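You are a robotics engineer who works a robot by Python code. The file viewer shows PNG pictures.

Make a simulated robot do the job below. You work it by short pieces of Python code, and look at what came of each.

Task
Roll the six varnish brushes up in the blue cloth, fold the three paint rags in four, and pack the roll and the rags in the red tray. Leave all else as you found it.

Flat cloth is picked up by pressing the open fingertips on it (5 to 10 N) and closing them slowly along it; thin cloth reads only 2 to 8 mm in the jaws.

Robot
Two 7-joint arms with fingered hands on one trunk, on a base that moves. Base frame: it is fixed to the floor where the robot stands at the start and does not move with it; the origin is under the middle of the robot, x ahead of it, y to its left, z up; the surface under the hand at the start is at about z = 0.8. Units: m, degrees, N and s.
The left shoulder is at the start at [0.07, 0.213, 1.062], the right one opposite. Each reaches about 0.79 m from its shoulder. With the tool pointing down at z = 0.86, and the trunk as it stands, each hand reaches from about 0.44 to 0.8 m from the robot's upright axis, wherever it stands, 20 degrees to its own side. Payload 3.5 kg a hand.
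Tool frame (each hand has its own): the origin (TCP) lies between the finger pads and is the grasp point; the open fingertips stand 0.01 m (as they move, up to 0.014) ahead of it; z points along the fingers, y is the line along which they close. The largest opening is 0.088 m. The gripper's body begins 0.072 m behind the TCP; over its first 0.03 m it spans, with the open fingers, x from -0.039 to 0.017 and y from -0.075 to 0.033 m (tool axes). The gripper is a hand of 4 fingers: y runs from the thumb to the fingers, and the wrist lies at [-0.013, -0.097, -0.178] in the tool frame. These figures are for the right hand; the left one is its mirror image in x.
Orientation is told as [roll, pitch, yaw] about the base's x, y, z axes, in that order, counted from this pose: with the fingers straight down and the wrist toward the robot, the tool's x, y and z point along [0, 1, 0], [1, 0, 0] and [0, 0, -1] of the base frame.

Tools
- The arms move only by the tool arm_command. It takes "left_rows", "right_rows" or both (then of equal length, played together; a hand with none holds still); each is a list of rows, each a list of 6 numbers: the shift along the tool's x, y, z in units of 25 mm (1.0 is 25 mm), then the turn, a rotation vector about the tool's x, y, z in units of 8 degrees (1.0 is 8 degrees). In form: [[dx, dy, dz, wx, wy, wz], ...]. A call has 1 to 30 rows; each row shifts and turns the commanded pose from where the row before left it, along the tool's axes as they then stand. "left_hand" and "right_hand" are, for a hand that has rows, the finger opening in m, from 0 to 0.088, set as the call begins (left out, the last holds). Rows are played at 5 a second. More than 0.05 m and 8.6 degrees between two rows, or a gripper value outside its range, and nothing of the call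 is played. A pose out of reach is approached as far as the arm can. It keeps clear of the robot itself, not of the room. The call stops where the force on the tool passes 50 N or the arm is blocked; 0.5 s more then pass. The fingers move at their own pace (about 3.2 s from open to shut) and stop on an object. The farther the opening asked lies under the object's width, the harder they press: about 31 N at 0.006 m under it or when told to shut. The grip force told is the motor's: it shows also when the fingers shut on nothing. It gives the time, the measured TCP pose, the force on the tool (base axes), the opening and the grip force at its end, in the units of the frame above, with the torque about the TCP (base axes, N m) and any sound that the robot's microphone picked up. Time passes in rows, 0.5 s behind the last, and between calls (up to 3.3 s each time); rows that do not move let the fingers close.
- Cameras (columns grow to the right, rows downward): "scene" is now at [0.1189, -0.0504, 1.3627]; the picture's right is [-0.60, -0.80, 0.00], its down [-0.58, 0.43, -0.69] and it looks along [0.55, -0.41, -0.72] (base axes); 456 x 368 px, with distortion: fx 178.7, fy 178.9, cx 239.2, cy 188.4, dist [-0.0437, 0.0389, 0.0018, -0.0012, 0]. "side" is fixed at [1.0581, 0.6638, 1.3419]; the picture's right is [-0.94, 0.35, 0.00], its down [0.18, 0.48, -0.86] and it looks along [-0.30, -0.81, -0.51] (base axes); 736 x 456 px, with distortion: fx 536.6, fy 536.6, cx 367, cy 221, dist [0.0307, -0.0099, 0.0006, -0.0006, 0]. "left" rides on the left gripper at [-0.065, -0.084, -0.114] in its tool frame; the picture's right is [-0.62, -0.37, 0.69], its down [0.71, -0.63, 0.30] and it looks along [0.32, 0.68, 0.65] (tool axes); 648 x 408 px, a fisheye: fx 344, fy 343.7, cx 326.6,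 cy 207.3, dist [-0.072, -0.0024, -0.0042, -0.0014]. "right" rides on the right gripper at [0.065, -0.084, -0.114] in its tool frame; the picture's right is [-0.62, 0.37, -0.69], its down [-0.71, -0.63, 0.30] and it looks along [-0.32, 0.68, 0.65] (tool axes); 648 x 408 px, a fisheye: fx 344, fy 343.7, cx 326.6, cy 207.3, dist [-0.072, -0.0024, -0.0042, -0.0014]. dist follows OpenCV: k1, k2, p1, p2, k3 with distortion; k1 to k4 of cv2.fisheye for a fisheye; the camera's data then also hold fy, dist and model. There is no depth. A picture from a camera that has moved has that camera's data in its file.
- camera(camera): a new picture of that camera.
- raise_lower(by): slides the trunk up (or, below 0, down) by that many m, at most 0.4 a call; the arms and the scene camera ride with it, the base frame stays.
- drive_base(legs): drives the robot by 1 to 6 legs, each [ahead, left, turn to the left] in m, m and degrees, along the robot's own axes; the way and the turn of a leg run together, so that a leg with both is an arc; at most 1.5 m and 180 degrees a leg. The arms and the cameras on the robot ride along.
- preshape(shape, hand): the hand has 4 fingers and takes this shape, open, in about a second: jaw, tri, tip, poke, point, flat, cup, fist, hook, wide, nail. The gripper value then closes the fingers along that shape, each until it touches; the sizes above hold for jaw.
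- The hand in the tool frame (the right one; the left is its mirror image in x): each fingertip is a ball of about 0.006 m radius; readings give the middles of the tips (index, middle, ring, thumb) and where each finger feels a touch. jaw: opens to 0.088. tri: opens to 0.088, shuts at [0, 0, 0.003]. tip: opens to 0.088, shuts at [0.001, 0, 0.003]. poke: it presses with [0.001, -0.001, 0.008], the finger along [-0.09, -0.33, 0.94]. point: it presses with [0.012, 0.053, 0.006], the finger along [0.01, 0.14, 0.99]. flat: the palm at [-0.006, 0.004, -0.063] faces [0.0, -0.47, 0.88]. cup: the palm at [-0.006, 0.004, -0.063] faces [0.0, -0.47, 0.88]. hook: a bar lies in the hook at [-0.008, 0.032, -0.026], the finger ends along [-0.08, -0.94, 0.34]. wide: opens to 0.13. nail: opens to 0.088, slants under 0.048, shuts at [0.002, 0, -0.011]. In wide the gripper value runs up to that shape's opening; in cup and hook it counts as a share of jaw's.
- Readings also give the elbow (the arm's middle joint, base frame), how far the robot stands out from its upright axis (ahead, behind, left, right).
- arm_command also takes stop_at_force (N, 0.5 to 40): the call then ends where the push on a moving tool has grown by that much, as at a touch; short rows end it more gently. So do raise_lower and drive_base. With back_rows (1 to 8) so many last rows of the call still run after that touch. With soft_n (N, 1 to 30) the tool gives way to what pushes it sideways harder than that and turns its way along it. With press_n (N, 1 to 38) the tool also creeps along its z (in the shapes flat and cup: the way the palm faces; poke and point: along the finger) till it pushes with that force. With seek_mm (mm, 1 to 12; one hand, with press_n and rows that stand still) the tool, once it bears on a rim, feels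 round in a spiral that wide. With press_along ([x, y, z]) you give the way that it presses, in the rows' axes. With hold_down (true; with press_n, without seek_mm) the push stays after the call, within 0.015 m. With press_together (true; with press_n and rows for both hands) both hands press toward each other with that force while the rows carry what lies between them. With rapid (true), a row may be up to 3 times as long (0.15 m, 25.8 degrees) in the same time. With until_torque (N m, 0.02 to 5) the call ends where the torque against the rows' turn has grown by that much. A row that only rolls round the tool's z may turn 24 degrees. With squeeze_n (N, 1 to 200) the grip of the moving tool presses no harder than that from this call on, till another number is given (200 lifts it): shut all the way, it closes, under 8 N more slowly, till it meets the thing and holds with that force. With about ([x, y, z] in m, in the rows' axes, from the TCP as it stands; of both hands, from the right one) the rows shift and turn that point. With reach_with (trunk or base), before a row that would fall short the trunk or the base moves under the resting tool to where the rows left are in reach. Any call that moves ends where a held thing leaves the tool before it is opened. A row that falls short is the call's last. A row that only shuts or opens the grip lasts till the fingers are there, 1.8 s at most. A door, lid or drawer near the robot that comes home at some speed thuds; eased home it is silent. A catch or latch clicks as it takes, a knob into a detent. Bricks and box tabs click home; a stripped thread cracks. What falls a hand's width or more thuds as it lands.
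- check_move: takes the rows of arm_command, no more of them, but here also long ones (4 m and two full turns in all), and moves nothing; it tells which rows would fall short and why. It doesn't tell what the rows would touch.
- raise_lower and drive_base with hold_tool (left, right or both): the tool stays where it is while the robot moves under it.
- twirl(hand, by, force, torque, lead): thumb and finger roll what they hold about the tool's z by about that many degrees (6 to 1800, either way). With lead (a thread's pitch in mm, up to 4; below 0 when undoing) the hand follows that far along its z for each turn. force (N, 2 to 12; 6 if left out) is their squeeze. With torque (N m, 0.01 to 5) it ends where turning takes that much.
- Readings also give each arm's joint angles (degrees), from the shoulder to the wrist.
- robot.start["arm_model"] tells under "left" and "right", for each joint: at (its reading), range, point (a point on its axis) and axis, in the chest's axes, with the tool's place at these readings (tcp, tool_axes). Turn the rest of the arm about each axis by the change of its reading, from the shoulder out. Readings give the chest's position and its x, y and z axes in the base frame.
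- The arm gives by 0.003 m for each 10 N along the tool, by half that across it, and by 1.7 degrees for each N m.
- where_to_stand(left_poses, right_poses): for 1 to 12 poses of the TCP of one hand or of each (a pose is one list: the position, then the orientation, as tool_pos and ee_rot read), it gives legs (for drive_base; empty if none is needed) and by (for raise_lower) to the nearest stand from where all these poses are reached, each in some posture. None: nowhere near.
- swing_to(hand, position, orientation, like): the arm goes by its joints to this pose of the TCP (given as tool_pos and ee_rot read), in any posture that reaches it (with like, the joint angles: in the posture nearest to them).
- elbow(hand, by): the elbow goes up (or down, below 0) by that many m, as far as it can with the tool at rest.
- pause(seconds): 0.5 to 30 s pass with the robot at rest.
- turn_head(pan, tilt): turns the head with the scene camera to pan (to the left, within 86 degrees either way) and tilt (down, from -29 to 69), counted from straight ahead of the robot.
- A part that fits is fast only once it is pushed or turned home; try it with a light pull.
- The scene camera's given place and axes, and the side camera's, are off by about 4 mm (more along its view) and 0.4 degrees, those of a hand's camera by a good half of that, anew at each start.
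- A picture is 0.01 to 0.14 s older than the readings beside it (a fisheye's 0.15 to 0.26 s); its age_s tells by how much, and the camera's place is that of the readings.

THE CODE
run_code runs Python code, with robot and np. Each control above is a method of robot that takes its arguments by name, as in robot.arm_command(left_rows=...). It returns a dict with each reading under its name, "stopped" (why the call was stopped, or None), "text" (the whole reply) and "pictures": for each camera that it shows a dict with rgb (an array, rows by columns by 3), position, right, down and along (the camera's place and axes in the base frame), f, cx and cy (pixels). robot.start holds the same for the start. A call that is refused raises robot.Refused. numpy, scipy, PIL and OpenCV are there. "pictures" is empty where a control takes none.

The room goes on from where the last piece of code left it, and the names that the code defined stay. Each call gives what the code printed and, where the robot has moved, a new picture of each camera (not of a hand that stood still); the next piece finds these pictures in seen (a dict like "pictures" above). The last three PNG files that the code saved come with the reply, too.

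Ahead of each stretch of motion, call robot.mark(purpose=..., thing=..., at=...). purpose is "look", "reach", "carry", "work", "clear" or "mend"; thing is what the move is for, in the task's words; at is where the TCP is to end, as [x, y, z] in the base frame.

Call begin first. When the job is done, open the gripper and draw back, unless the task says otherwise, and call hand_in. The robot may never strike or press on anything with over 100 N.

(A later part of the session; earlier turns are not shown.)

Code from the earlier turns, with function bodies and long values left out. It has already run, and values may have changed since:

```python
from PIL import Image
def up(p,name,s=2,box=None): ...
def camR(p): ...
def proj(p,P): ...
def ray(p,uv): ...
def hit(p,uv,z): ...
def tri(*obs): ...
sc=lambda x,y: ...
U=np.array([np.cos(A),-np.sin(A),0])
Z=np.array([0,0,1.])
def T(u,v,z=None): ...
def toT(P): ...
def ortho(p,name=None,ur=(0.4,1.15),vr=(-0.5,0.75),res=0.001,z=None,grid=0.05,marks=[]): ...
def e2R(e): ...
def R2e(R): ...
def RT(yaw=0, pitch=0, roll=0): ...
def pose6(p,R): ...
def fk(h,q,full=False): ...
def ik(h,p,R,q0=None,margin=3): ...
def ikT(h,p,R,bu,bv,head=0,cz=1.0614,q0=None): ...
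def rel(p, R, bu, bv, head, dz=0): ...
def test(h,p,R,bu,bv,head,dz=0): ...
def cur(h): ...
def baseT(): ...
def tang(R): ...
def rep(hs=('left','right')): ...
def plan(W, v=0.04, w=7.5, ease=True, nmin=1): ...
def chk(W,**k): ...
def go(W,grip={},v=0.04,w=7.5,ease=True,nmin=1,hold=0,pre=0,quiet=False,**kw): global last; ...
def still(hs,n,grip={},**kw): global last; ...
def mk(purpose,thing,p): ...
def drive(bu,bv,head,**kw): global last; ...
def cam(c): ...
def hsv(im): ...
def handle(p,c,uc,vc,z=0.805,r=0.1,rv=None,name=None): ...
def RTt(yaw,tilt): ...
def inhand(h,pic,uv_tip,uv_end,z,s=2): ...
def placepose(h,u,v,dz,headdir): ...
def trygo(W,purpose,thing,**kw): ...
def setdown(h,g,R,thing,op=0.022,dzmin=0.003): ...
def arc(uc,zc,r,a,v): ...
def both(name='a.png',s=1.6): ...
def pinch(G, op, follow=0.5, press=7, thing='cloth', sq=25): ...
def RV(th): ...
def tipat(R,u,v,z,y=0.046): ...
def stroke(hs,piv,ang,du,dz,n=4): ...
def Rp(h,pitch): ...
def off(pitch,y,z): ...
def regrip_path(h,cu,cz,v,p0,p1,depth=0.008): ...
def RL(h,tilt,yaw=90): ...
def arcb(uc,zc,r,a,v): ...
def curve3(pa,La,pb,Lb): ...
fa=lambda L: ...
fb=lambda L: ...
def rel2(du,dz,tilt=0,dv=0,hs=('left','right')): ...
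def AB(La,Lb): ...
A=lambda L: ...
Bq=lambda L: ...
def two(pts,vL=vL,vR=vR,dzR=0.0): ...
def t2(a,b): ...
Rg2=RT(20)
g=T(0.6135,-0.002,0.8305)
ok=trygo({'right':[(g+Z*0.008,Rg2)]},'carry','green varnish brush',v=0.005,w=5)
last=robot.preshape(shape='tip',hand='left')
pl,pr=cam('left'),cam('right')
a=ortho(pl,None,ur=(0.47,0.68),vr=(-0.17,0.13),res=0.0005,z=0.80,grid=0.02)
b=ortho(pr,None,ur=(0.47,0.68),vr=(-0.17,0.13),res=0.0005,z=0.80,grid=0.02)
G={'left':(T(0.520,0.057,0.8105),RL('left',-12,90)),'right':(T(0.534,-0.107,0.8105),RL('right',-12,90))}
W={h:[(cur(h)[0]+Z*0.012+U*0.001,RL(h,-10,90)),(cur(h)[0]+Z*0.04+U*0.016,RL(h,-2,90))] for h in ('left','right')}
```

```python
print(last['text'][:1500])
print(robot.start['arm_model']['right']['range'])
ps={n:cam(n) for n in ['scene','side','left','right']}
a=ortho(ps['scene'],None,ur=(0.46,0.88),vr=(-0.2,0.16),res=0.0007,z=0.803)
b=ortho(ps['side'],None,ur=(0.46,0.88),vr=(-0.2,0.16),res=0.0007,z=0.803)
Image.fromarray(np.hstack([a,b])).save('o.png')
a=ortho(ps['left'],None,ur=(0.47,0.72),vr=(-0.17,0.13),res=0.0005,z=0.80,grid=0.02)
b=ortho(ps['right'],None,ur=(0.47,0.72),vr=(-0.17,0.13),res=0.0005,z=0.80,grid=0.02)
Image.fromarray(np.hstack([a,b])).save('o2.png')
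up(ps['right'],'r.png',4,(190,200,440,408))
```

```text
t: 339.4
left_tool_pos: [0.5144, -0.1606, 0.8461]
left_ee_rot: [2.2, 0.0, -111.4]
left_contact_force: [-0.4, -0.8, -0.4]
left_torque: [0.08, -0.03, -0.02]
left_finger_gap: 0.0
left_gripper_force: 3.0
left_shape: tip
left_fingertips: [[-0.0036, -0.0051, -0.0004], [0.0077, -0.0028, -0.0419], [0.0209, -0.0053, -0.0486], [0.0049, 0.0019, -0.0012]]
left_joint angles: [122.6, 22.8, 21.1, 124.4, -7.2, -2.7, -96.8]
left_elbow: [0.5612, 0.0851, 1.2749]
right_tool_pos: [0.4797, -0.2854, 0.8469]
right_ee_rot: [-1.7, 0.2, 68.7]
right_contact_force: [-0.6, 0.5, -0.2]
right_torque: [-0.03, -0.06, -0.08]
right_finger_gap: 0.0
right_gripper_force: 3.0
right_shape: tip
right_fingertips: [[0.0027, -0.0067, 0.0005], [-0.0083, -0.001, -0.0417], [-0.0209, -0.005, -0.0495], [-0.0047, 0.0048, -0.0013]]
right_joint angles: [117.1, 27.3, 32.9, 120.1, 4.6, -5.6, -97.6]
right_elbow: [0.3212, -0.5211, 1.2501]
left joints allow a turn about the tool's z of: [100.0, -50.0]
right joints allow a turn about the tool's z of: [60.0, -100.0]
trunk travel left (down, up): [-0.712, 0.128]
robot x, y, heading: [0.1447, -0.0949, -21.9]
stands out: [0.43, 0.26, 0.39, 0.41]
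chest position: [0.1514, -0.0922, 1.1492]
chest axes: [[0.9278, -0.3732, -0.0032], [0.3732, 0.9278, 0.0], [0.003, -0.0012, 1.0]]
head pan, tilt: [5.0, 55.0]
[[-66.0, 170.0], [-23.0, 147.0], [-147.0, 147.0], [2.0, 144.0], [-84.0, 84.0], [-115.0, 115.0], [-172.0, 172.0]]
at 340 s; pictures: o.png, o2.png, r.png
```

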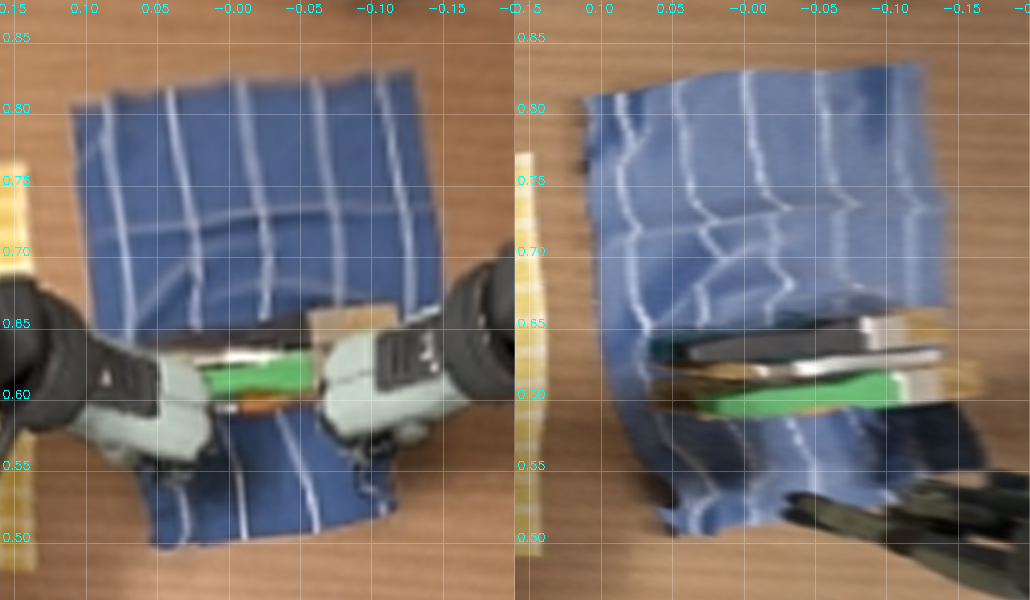

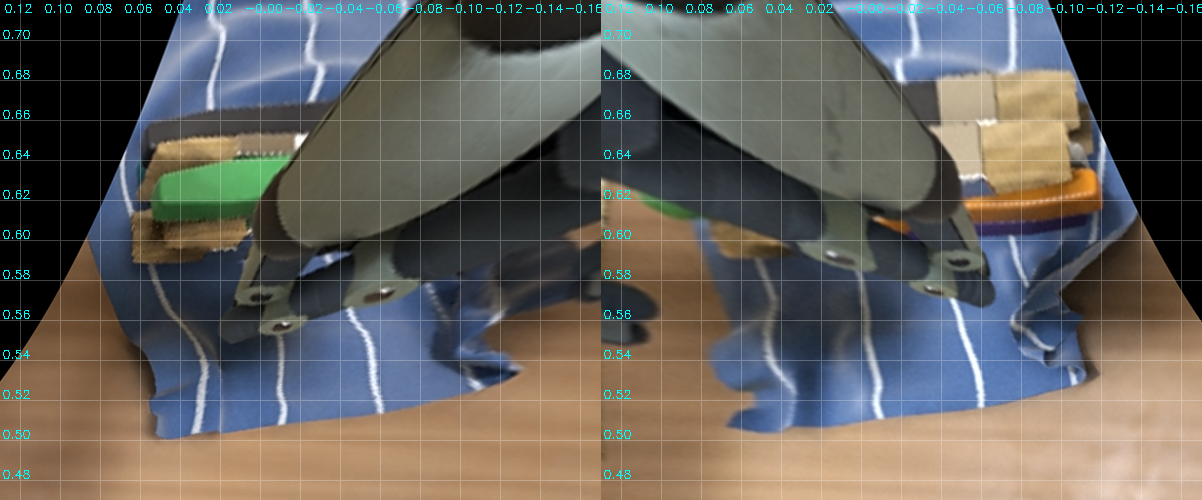

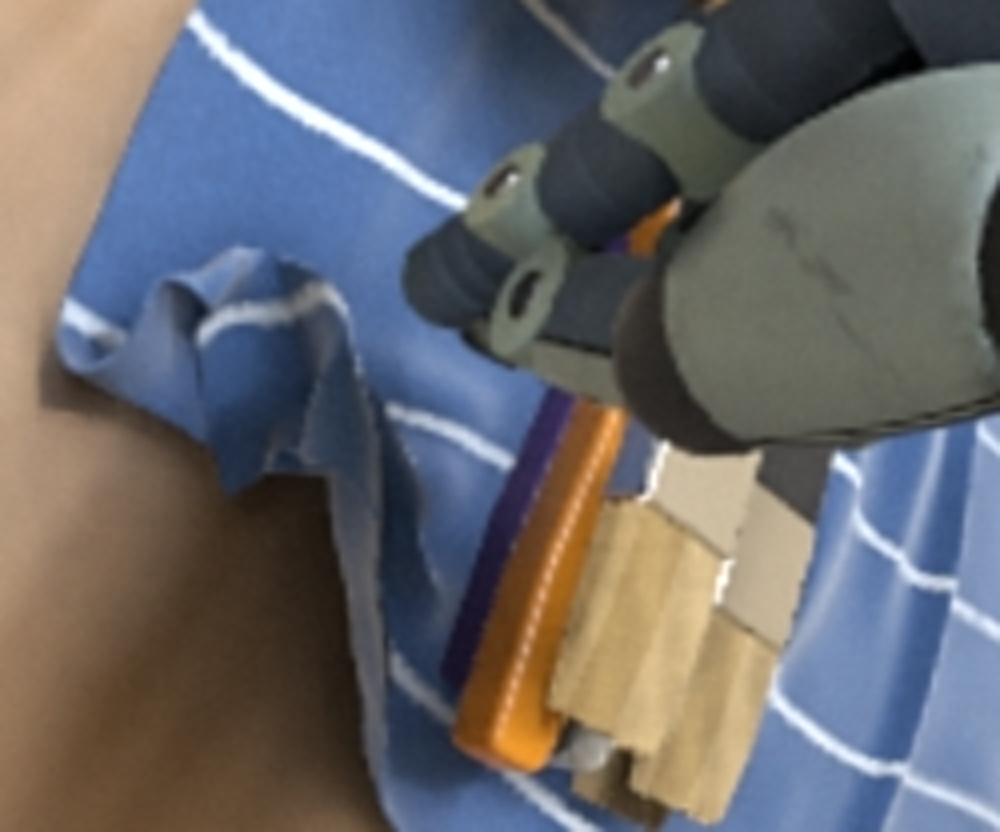

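```python
pr=ps['right'];pl=ps['left']
for n,q in [('corner',(235,490)),('s4 end',(62,305)),('top',(255,255))]:
    print(n,[np.round(toT(hit(pr,(190+q[0]/4,200+q[1]/4),z)),3) for z in (0.80,0.81,0.82)])
W={'left':[(T(0.525,0.042,0.84),RL('left',0,90)),(T(0.5135,0.043,0.822),RL('left',0,90))],
   'right':[(T(0.551,-0.104,0.848),RL('right',0,90)),(T(0.550,-0.112,0.836),RL('right',0,90))]}
trygo(W,'mend','blue cloth: flatten the near corners',grip={'left':0.006,'right':0.006},v=0.006,squeeze_n=10)
print(last['left_fingertips'],last['right_fingertips'])
both()
up(cam('right'),'r.png',4,(190,200,440,408))
```

```text
corner [array([ 0.563, -0.11 ,  0.8  ]), array([ 0.558, -0.114,  0.81 ]), array([ 0.553, -0.117,  0.82 ])]
s4 end [array([ 0.528, -0.107,  0.8  ]), array([ 0.525, -0.111,  0.81 ]), array([ 0.522, -0.115,  0.82 ])]
top [array([ 0.546, -0.08 ,  0.8  ]), array([ 0.542, -0.086,  0.81 ]), array([ 0.538, -0.092,  0.82 ])]
L t 341.6 uvz [0.5131 0.0434 0.8223] ypr [-89.9   0.2   0.3] F [-0.4, -1.1, -0.1] gap 0.0056 grip 0.0 q [118, 23, 20, 126, -9, 0, -100] {}
R t 341.6 uvz [ 0.5506 -0.1118  0.8362] ypr [89.8  0.1 -0.3] F [-0.5, 0.8, 0.0] gap 0.0062 grip 0.1 q [116, 30, 30, 119, 3, -8, -101] {}
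[[-0.0009, 0.0091, 0.0041], [0.0084, -0.0028, -0.0398], [0.0208, -0.006, -0.0469], [0.0001, -0.0104, 0.002]] [[0.001, 0.0091, 0.0044], [-0.0074, -0.0028, -0.0401], [-0.0201, -0.006, -0.0472], [-0.0002, -0.0091, 0.0023]]
at 342 s; pictures: scene, right, left, side, a.png, r.png
```

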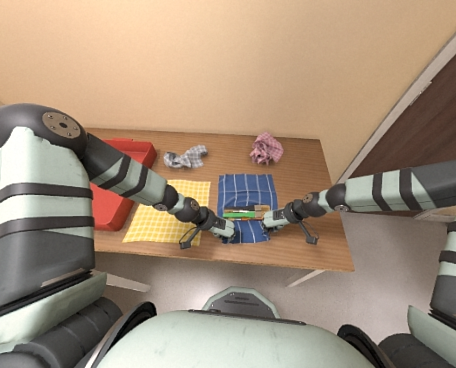

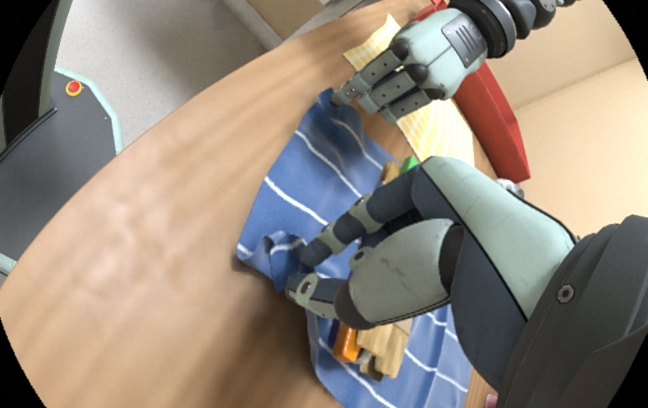

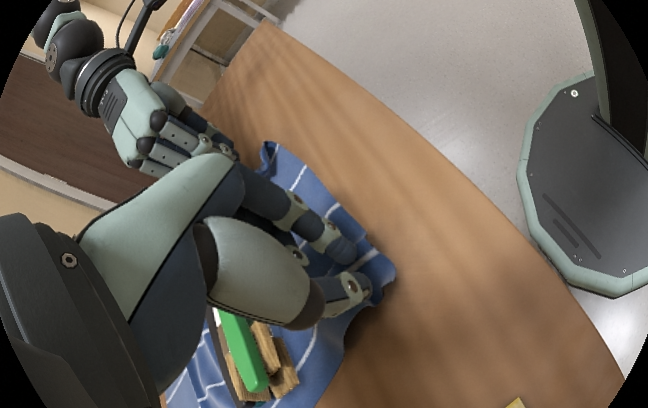

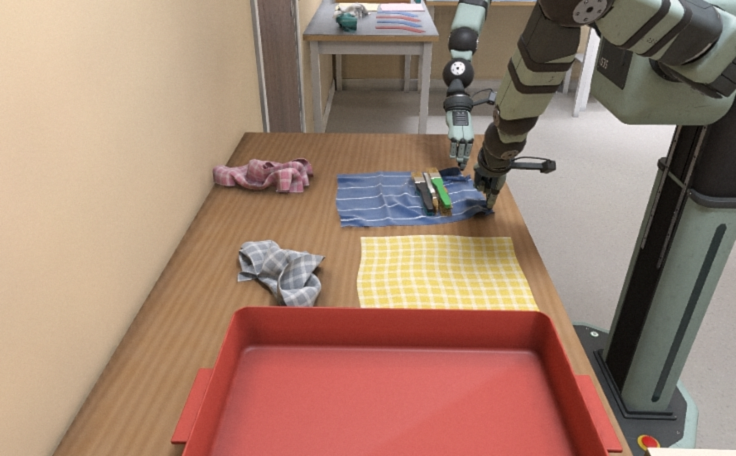

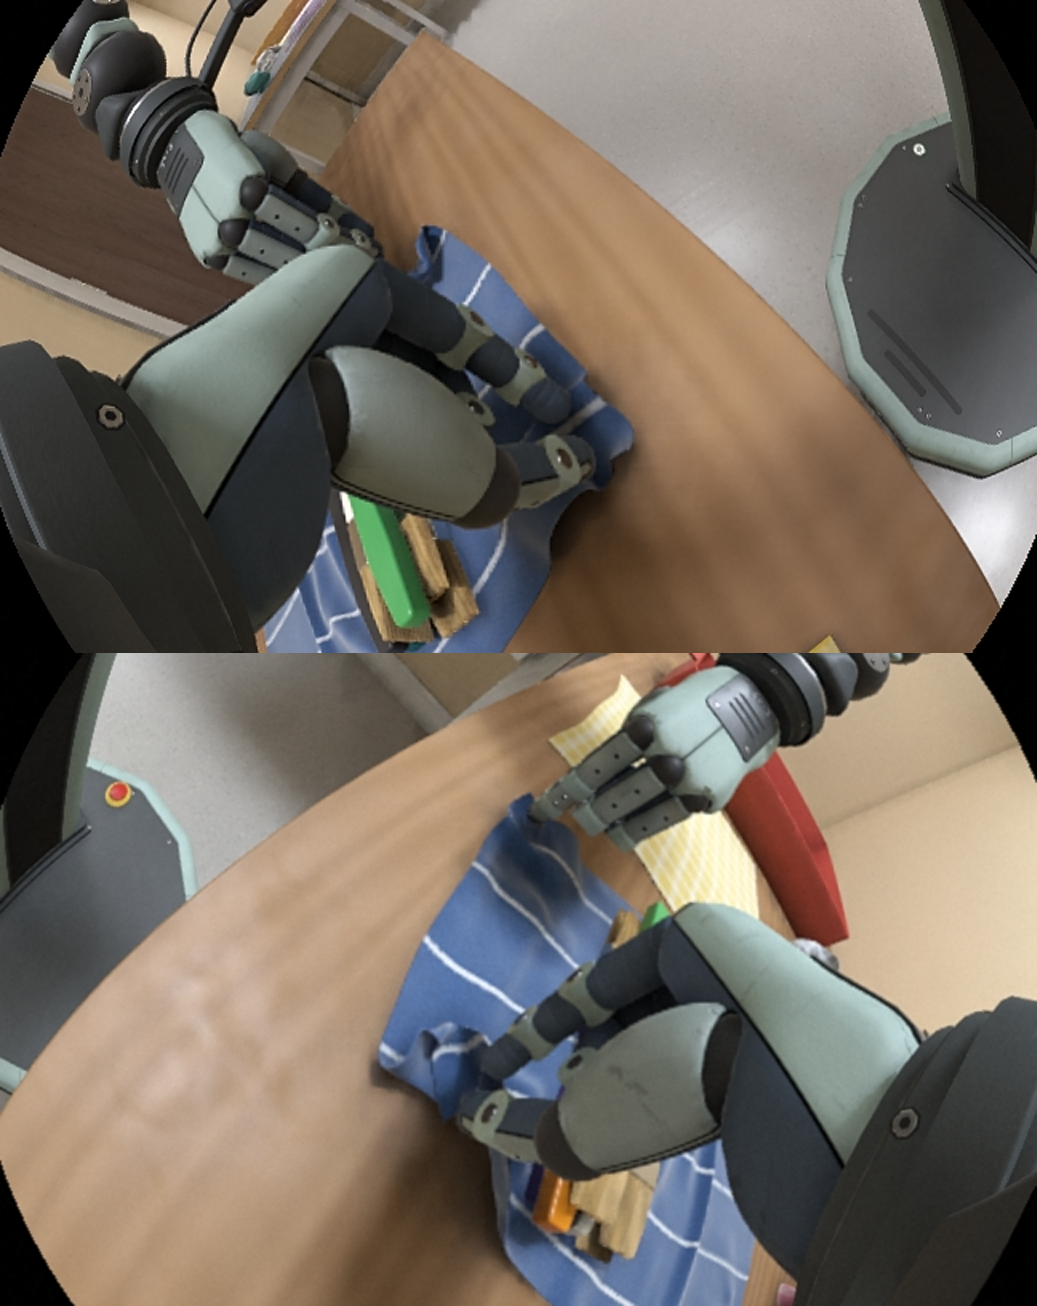

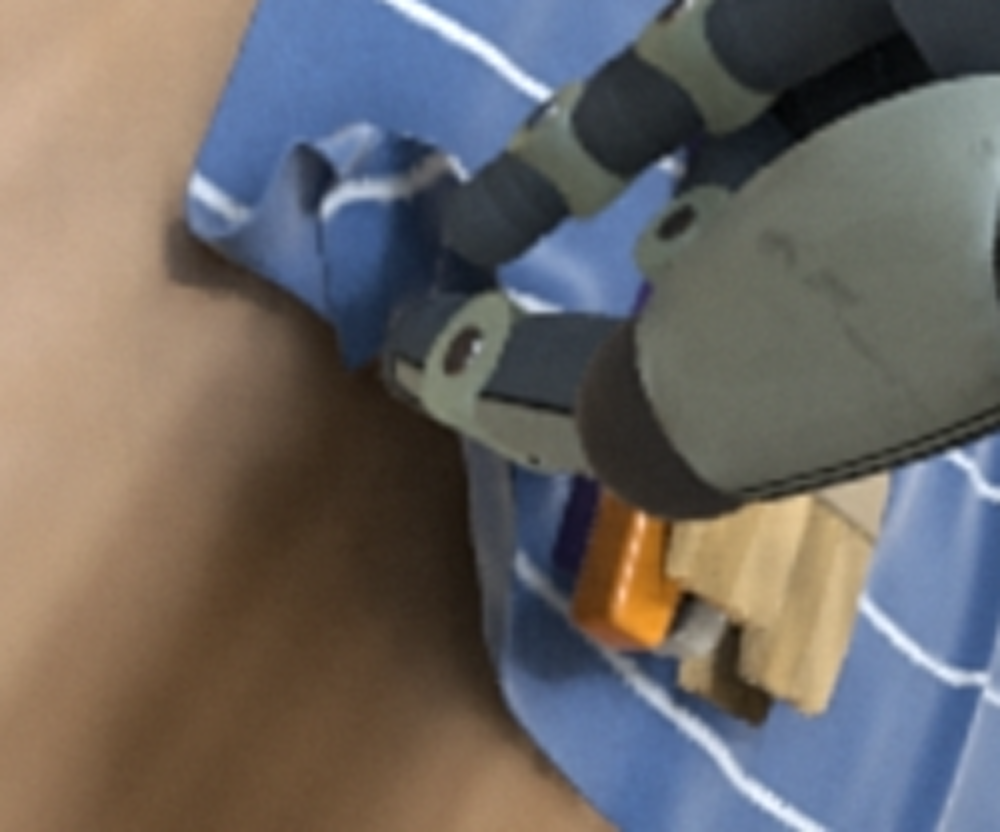

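```python
pr2=cam('right')
c=toT(tri((pr,(190+235/4,200+490/4)),(pr2,(190+352/4,200+368/4)))[0]);print(c)
R0l,R0r=RL('left',0,90),RL('right',0,90)
mk('mend','blue cloth: flatten the near corners',T(0.515,0.088,0.81))
go({'left':[(T(0.5135,0.043,0.8112),R0l)],'right':[(T(0.550,-0.114,0.8112),R0r)]},v=0.007,quiet=True)
still(['left','right'],3,press_n=3,hold_down=True)
W={'left':[(T(0.514,0.086,toT(cur('left')[0])[2]),R0l)],'right':[(T(0.528,-0.148,toT(cur('right')[0])[2]),R0r)]}
go(W,v=0.006,press_n=3)
both()
```

```text
[ 0.5647 -0.1076  0.7949]
L t 343.9 uvz [0.5134 0.0425 0.8091] ypr [-90.4  -0.2  -0.4] F [-1.4, -0.3, 1.9] gap 0.0054 grip 0.0 q [116, 22, 20, 124, -9, 0, -100] {}
R t 343.9 uvz [ 0.5494 -0.1142  0.8092] ypr [89.8  0.2  0.1] F [-0.2, 0.6, 2.7] gap 0.0068 grip 0.1 q [112, 29, 29, 116, 1, -7, -103] {}
L t 346.0 uvz [0.5137 0.0855 0.8071] ypr [-89.9   0.2   0.1] F [-1.6, -1.4, 3.0] gap 0.0082 grip 10.0 q [118, 28, 13, 124, -11, -4, -107] {}
R t 346.0 uvz [ 0.5281 -0.1473  0.8089] ypr [90.3 -0.   0.1] F [0.4, 0.9, 3.9] gap 0.0052 grip 0.1 q [114, 35, 24, 121, 1, -7, -109] {'right_touch': [[0.0036, 0.01, 0.0109], None, None, None]}
at 346 s; pictures: scene, right, left, side, a.png
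```

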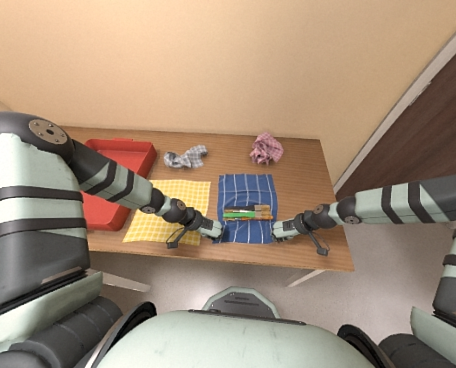

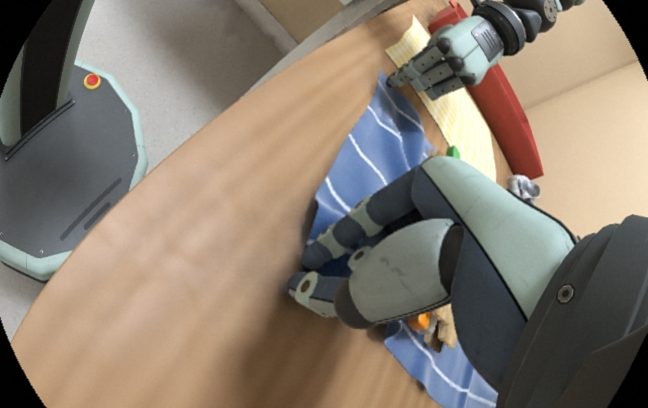

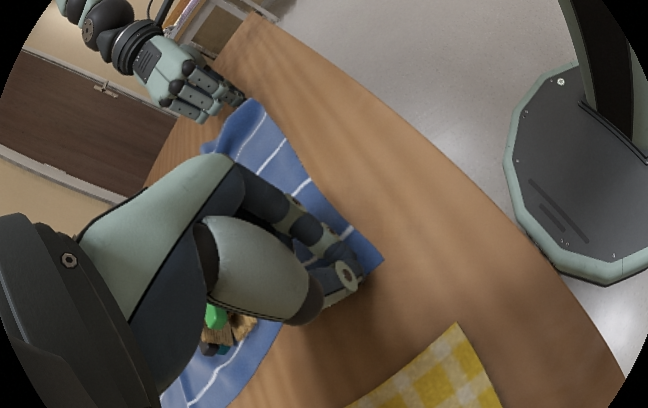

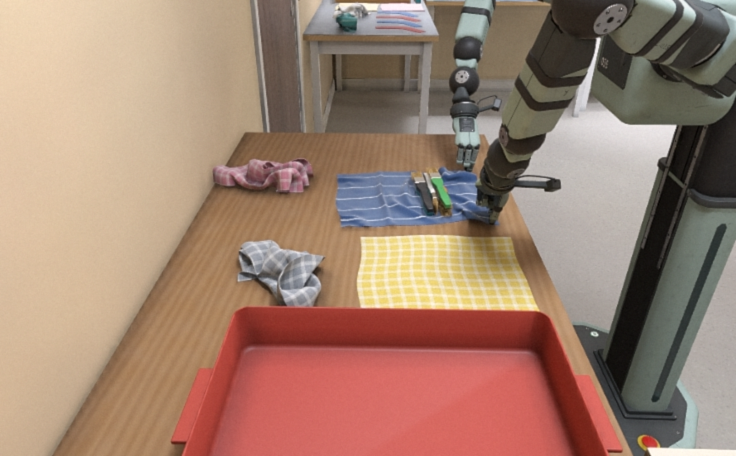

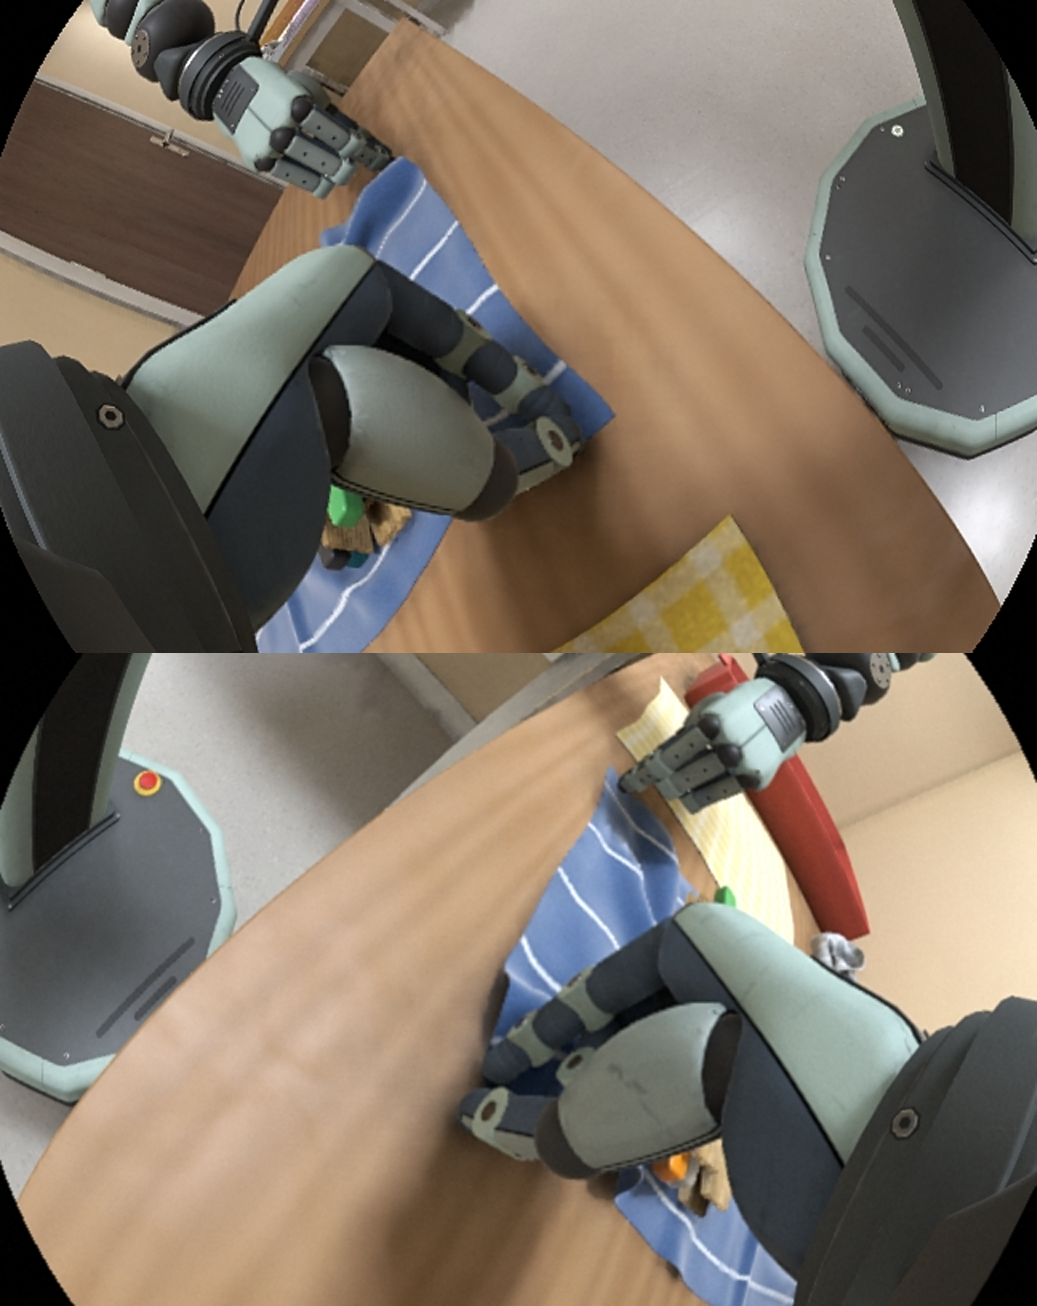

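```python
W={'left':[(T(0.514,0.086,0.822),R0l),(T(0.512,0.075,0.85),R0l)],'right':[(T(0.528,-0.149,0.824),R0r),(T(0.527,-0.135,0.855),R0r)]}
mk('reach','blue cloth: near edge',W['left'][-1][0])
go(W,v=[0.007,0.014],grip={'left':0.012,'right':0.012})
last=robot.preshape(shape='tri',hand='right');last=robot.preshape(shape='tri',hand='left')
print(last['left_fingertips'],last['right_fingertips'])
ps={n:cam(n) for n in ['scene','side','left','right']}
a=ortho(ps['left'],None,ur=(0.47,0.72),vr=(-0.17,0.13),res=0.0005,z=0.80,grid=0.02)
b=ortho(ps['right'],None,ur=(0.47,0.72),vr=(-0.17,0.13),res=0.0005,z=0.80,grid=0.02)
Image.fromarray(np.hstack([a,b])).save('o2.png')
up(ps['right'],'r.png',4,(190,160,440,408))
```

```text
L t 347.5 uvz [0.5125 0.0758 0.8478] ypr [-89.8  -0.    0.1] F [-0.5, -0.5, -0.5] gap 0.0122 grip 0.0 q [126, 28, 14, 129, -8, -5, -102] {}
R t 347.5 uvz [ 0.5266 -0.1357  0.8542] ypr [89.8 -0.2  0.2] F [-0.5, 0.6, 0.1] gap 0.0146 grip 0.0 q [123, 34, 25, 126, 4, -9, -102] {}
[[-0.007, 0.0464, 0.0033], [0.0078, 0.0453, 0.0044], [0.0208, -0.0053, -0.0465], [0.0001, -0.0493, 0.0014]] [[0.0076, 0.0493, 0.0026], [-0.0071, 0.0492, 0.0039], [-0.0201, -0.006, -0.0472], [0.0001, -0.0496, 0.0006]]
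at 350 s; pictures: scene, right, left, side, o2.png, r.png
```

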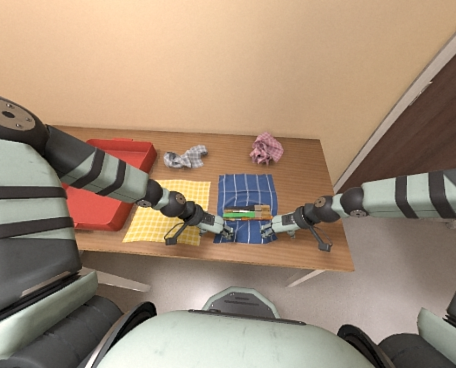

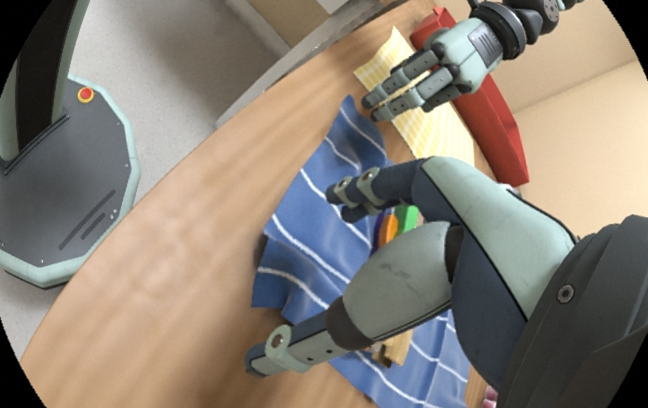

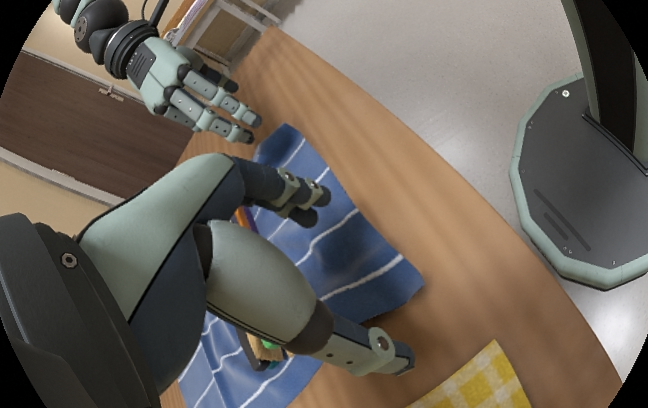

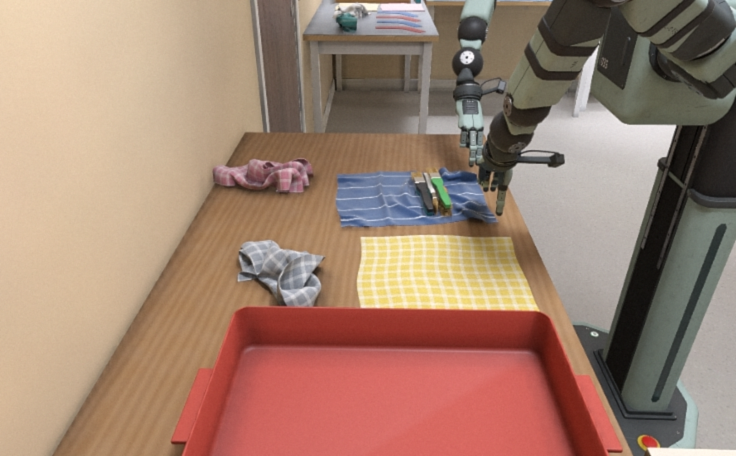

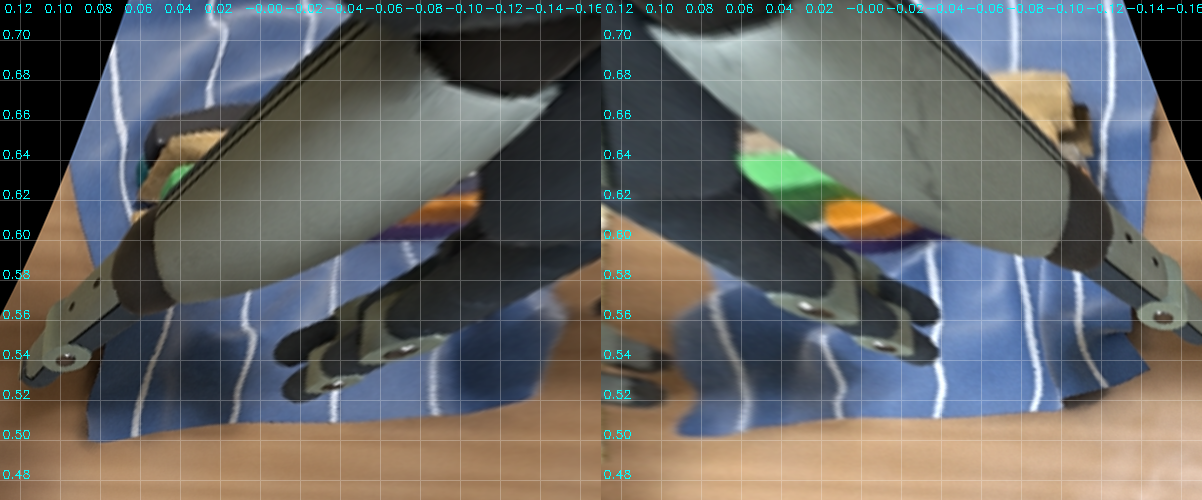

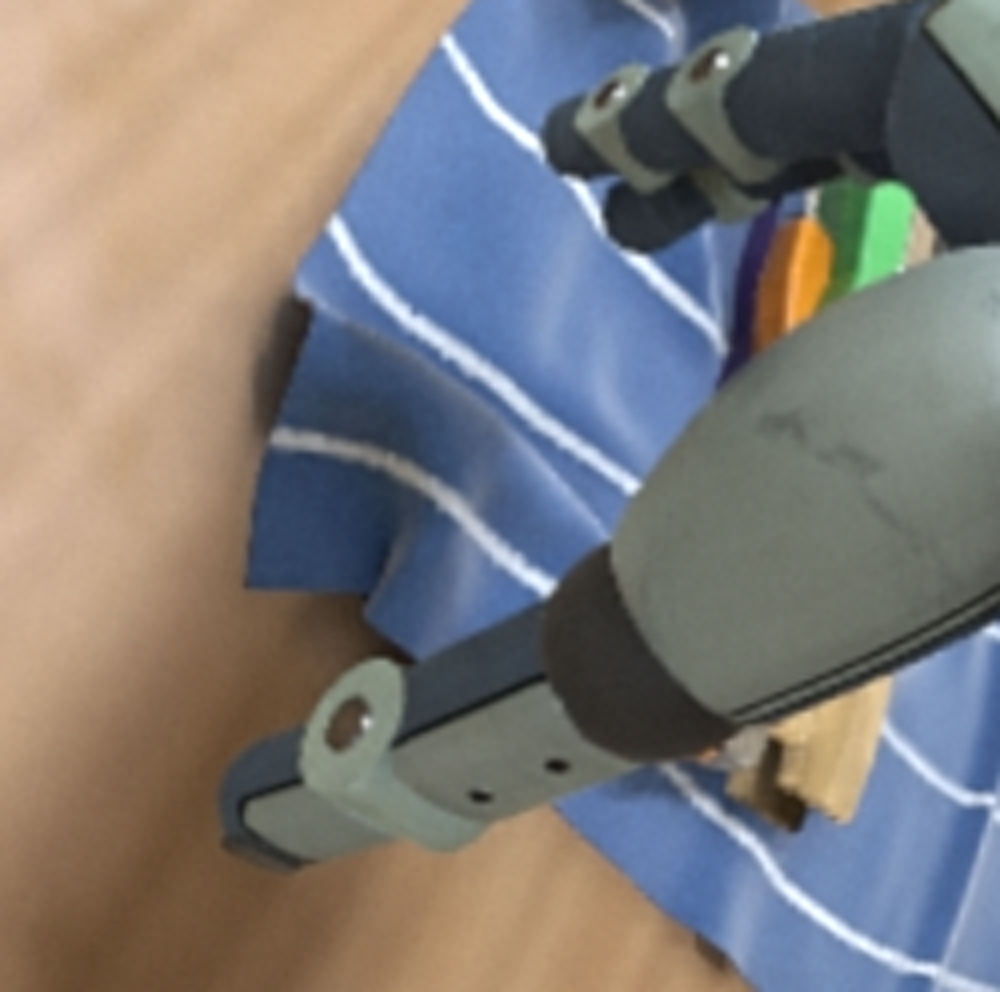

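```python
Rl,Rr=RL('left',0,88),RL('right',0,96)
G={'left':(T(0.518,0.052,0.8112),Rl),'right':(T(0.532,-0.104,0.8112),Rr)}
mk('reach','blue cloth: near edge',G['left'][0])
go({h:[(G[h][0]+Z*0.018,G[h][1])] for h in G},grip={'left':0.034,'right':0.034},v=0.0045,quiet=True,squeeze_n=14)
mk('work','blue cloth: pinch the near edge',G['left'][0])
pinch(G,0.034,follow=0.42,press=6,sq=14)
W={h:[(cur(h)[0]+Z*0.022+U*0.003,G[h][1])] for h in ('left','right')}
trygo(W,'work','blue cloth: lay the near edge over the brushes',v=0.007)
up(cam('side'),'s.png',6,(380,140,520,240))
both()
```

```text
L t 354.2 uvz [0.5176 0.0518 0.8086] ypr [-87.8  -0.    0.2] F [-1.0, 0.0, 6.0] gap 0.0342 grip 0.0 q [116, 23, 18, 124, -10, 1, -100] {}
R t 354.2 uvz [ 0.5321 -0.1034  0.8086] ypr [95.8  0.1  0. ] F [-0.9, -0.2, 6.3] gap 0.0342 grip 0.1 q [112, 26, 28, 117, 0, -8, -106] {}
L t 356.7 uvz [0.5188 0.0354 0.8094] ypr [-87.8  -0.1   0.3] F [-0.3, -0.3, 4.2] gap 0.0 grip 14.0 q [116, 21, 20, 124, -10, 3, -97] {}
R t 356.7 uvz [ 0.53   -0.0871  0.8094] ypr [95.9  0.2  0.1] F [-1.2, 0.1, 5.7] gap 0.0 grip 14.8 q [111, 24, 30, 117, 0, -7, -104] {}
left [[-0.0074, -0.0022, 0.0019], [0.0082, 0.0004, 0.0039], [0.0211, -0.0061, -0.051], [0.0024, -0.0096, 0.0036]]
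right [[0.0033, 0.0025, 0.0028], [-0.0088, 0.0011, 0.004], [-0.0205, -0.0051, -0.0524], [-0.002, -0.0089, 0.0024]]
L t 357.9 uvz [0.5213 0.0354 0.8294] ypr [-87.8  -0.   -0.4] F [-0.8, -0.5, -0.4] gap 0.0 grip 13.6 q [120, 21, 20, 125, -9, 0, -95] {}
R t 357.9 uvz [ 0.5331 -0.0878  0.8299] ypr [95.8  0.2  0.1] F [-0.6, 0.6, -0.2] gap 0.0 grip 13.9 q [115, 25, 30, 119, 1, -9, -102] {}
at 359 s; pictures: scene, right, left, side, s.png, a.png
```

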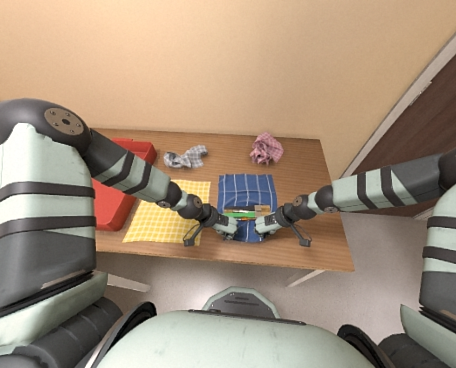

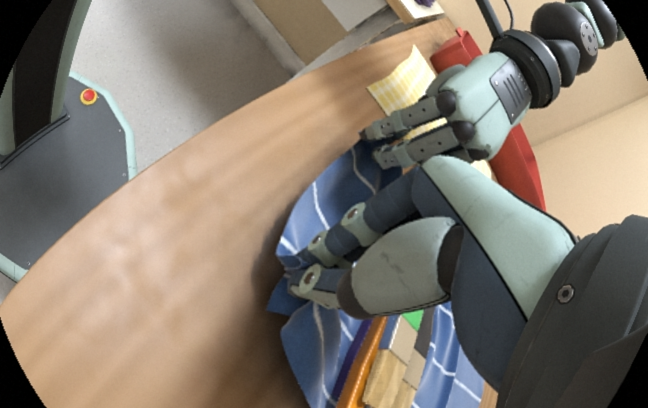

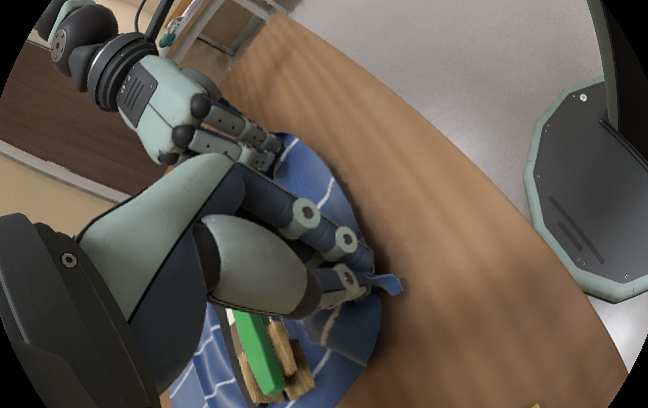

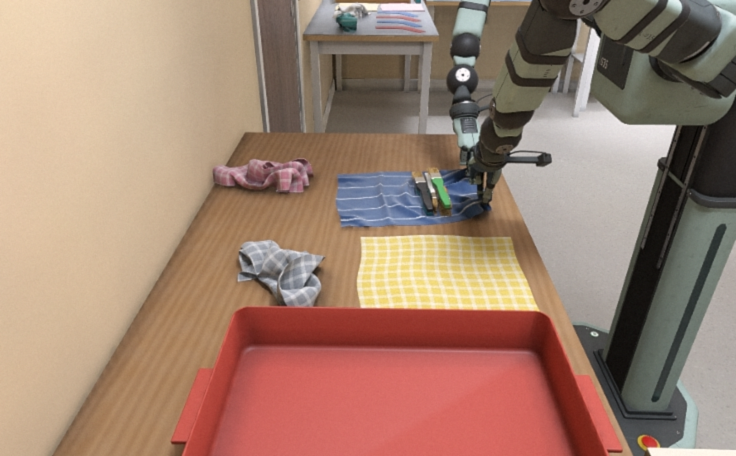

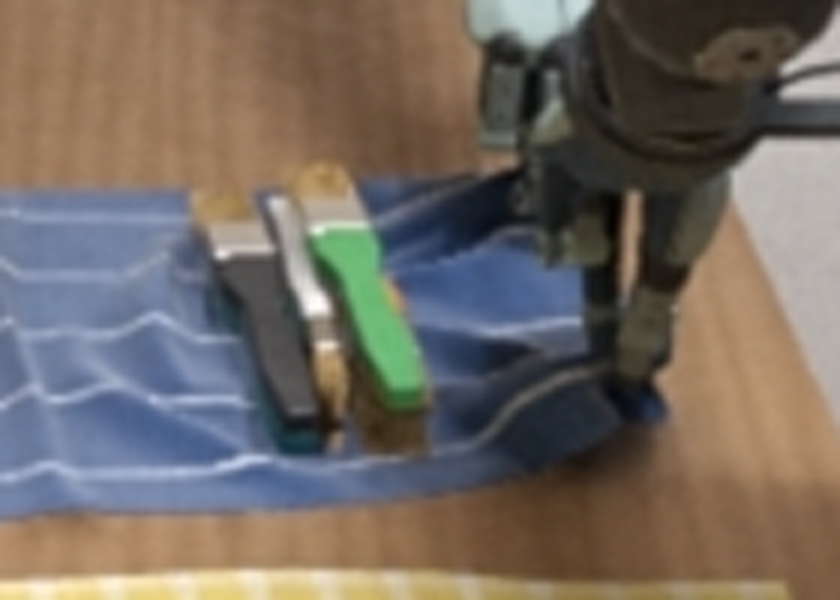

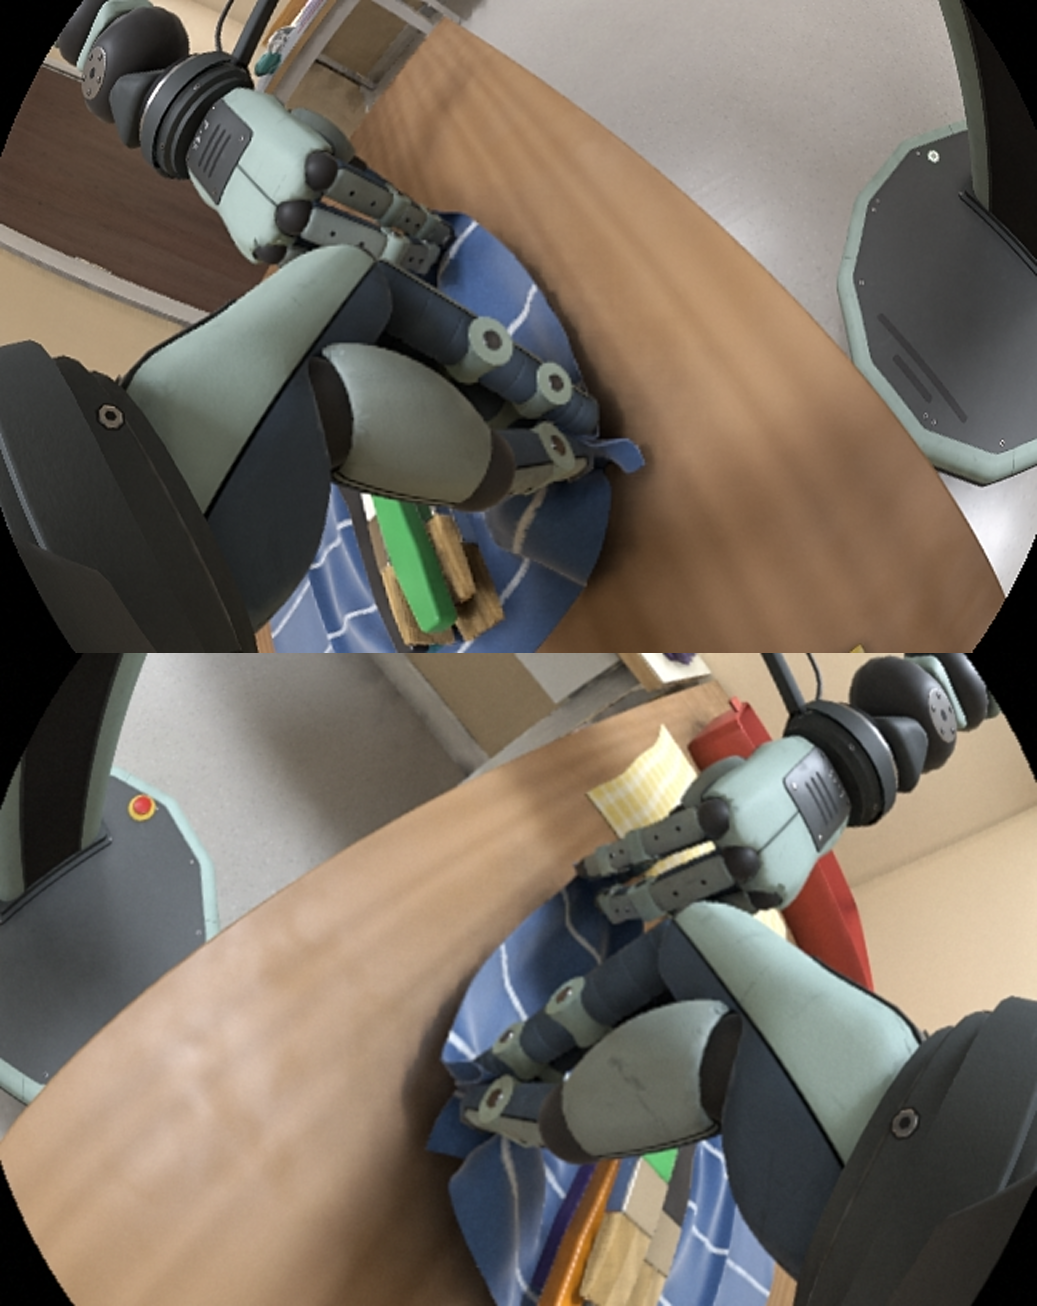

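```python
pts=[(0.545,0.852,8),(0.575,0.872,17),(0.605,0.874,26),(0.630,0.862,34),(0.643,0.847,38)]
sp=[0.003,0.007,0.009,0.01,0.01]
W={'left':[(T(u-0.007,0.0354+s,z),RV(t)@RT(-86)) for (u,z,t),s in zip(pts,sp)],'right':[(T(u+0.006,-0.0875-s*0.7,z),RV(t)@RT(95)) for (u,z,t),s in zip(pts,sp)]}
trygo(W,'work','blue cloth: lay the near edge over the brushes',v=0.011)
up(cam('side'),'s.png',6,(370,140,510,240))
both()
```

```text
L t 361.6 uvz [0.6372 0.0446 0.8471] ypr [-87.1  -2.7 -37.9] F [-0.8, -2.6, -1.4] gap 0.0 grip 13.8 q [98, 15, 33, 63, -8, -69, -65] {}
R t 361.6 uvz [ 0.6493 -0.0929  0.8475] ypr [94.2  3.  37.8] F [0.3, 3.8, 0.0] gap 0.0 grip 14.0 q [90, 9, 40, 48, 2, -81, -79] {}
at 362 s; pictures: scene, right, left, side, s.png, a.png
```

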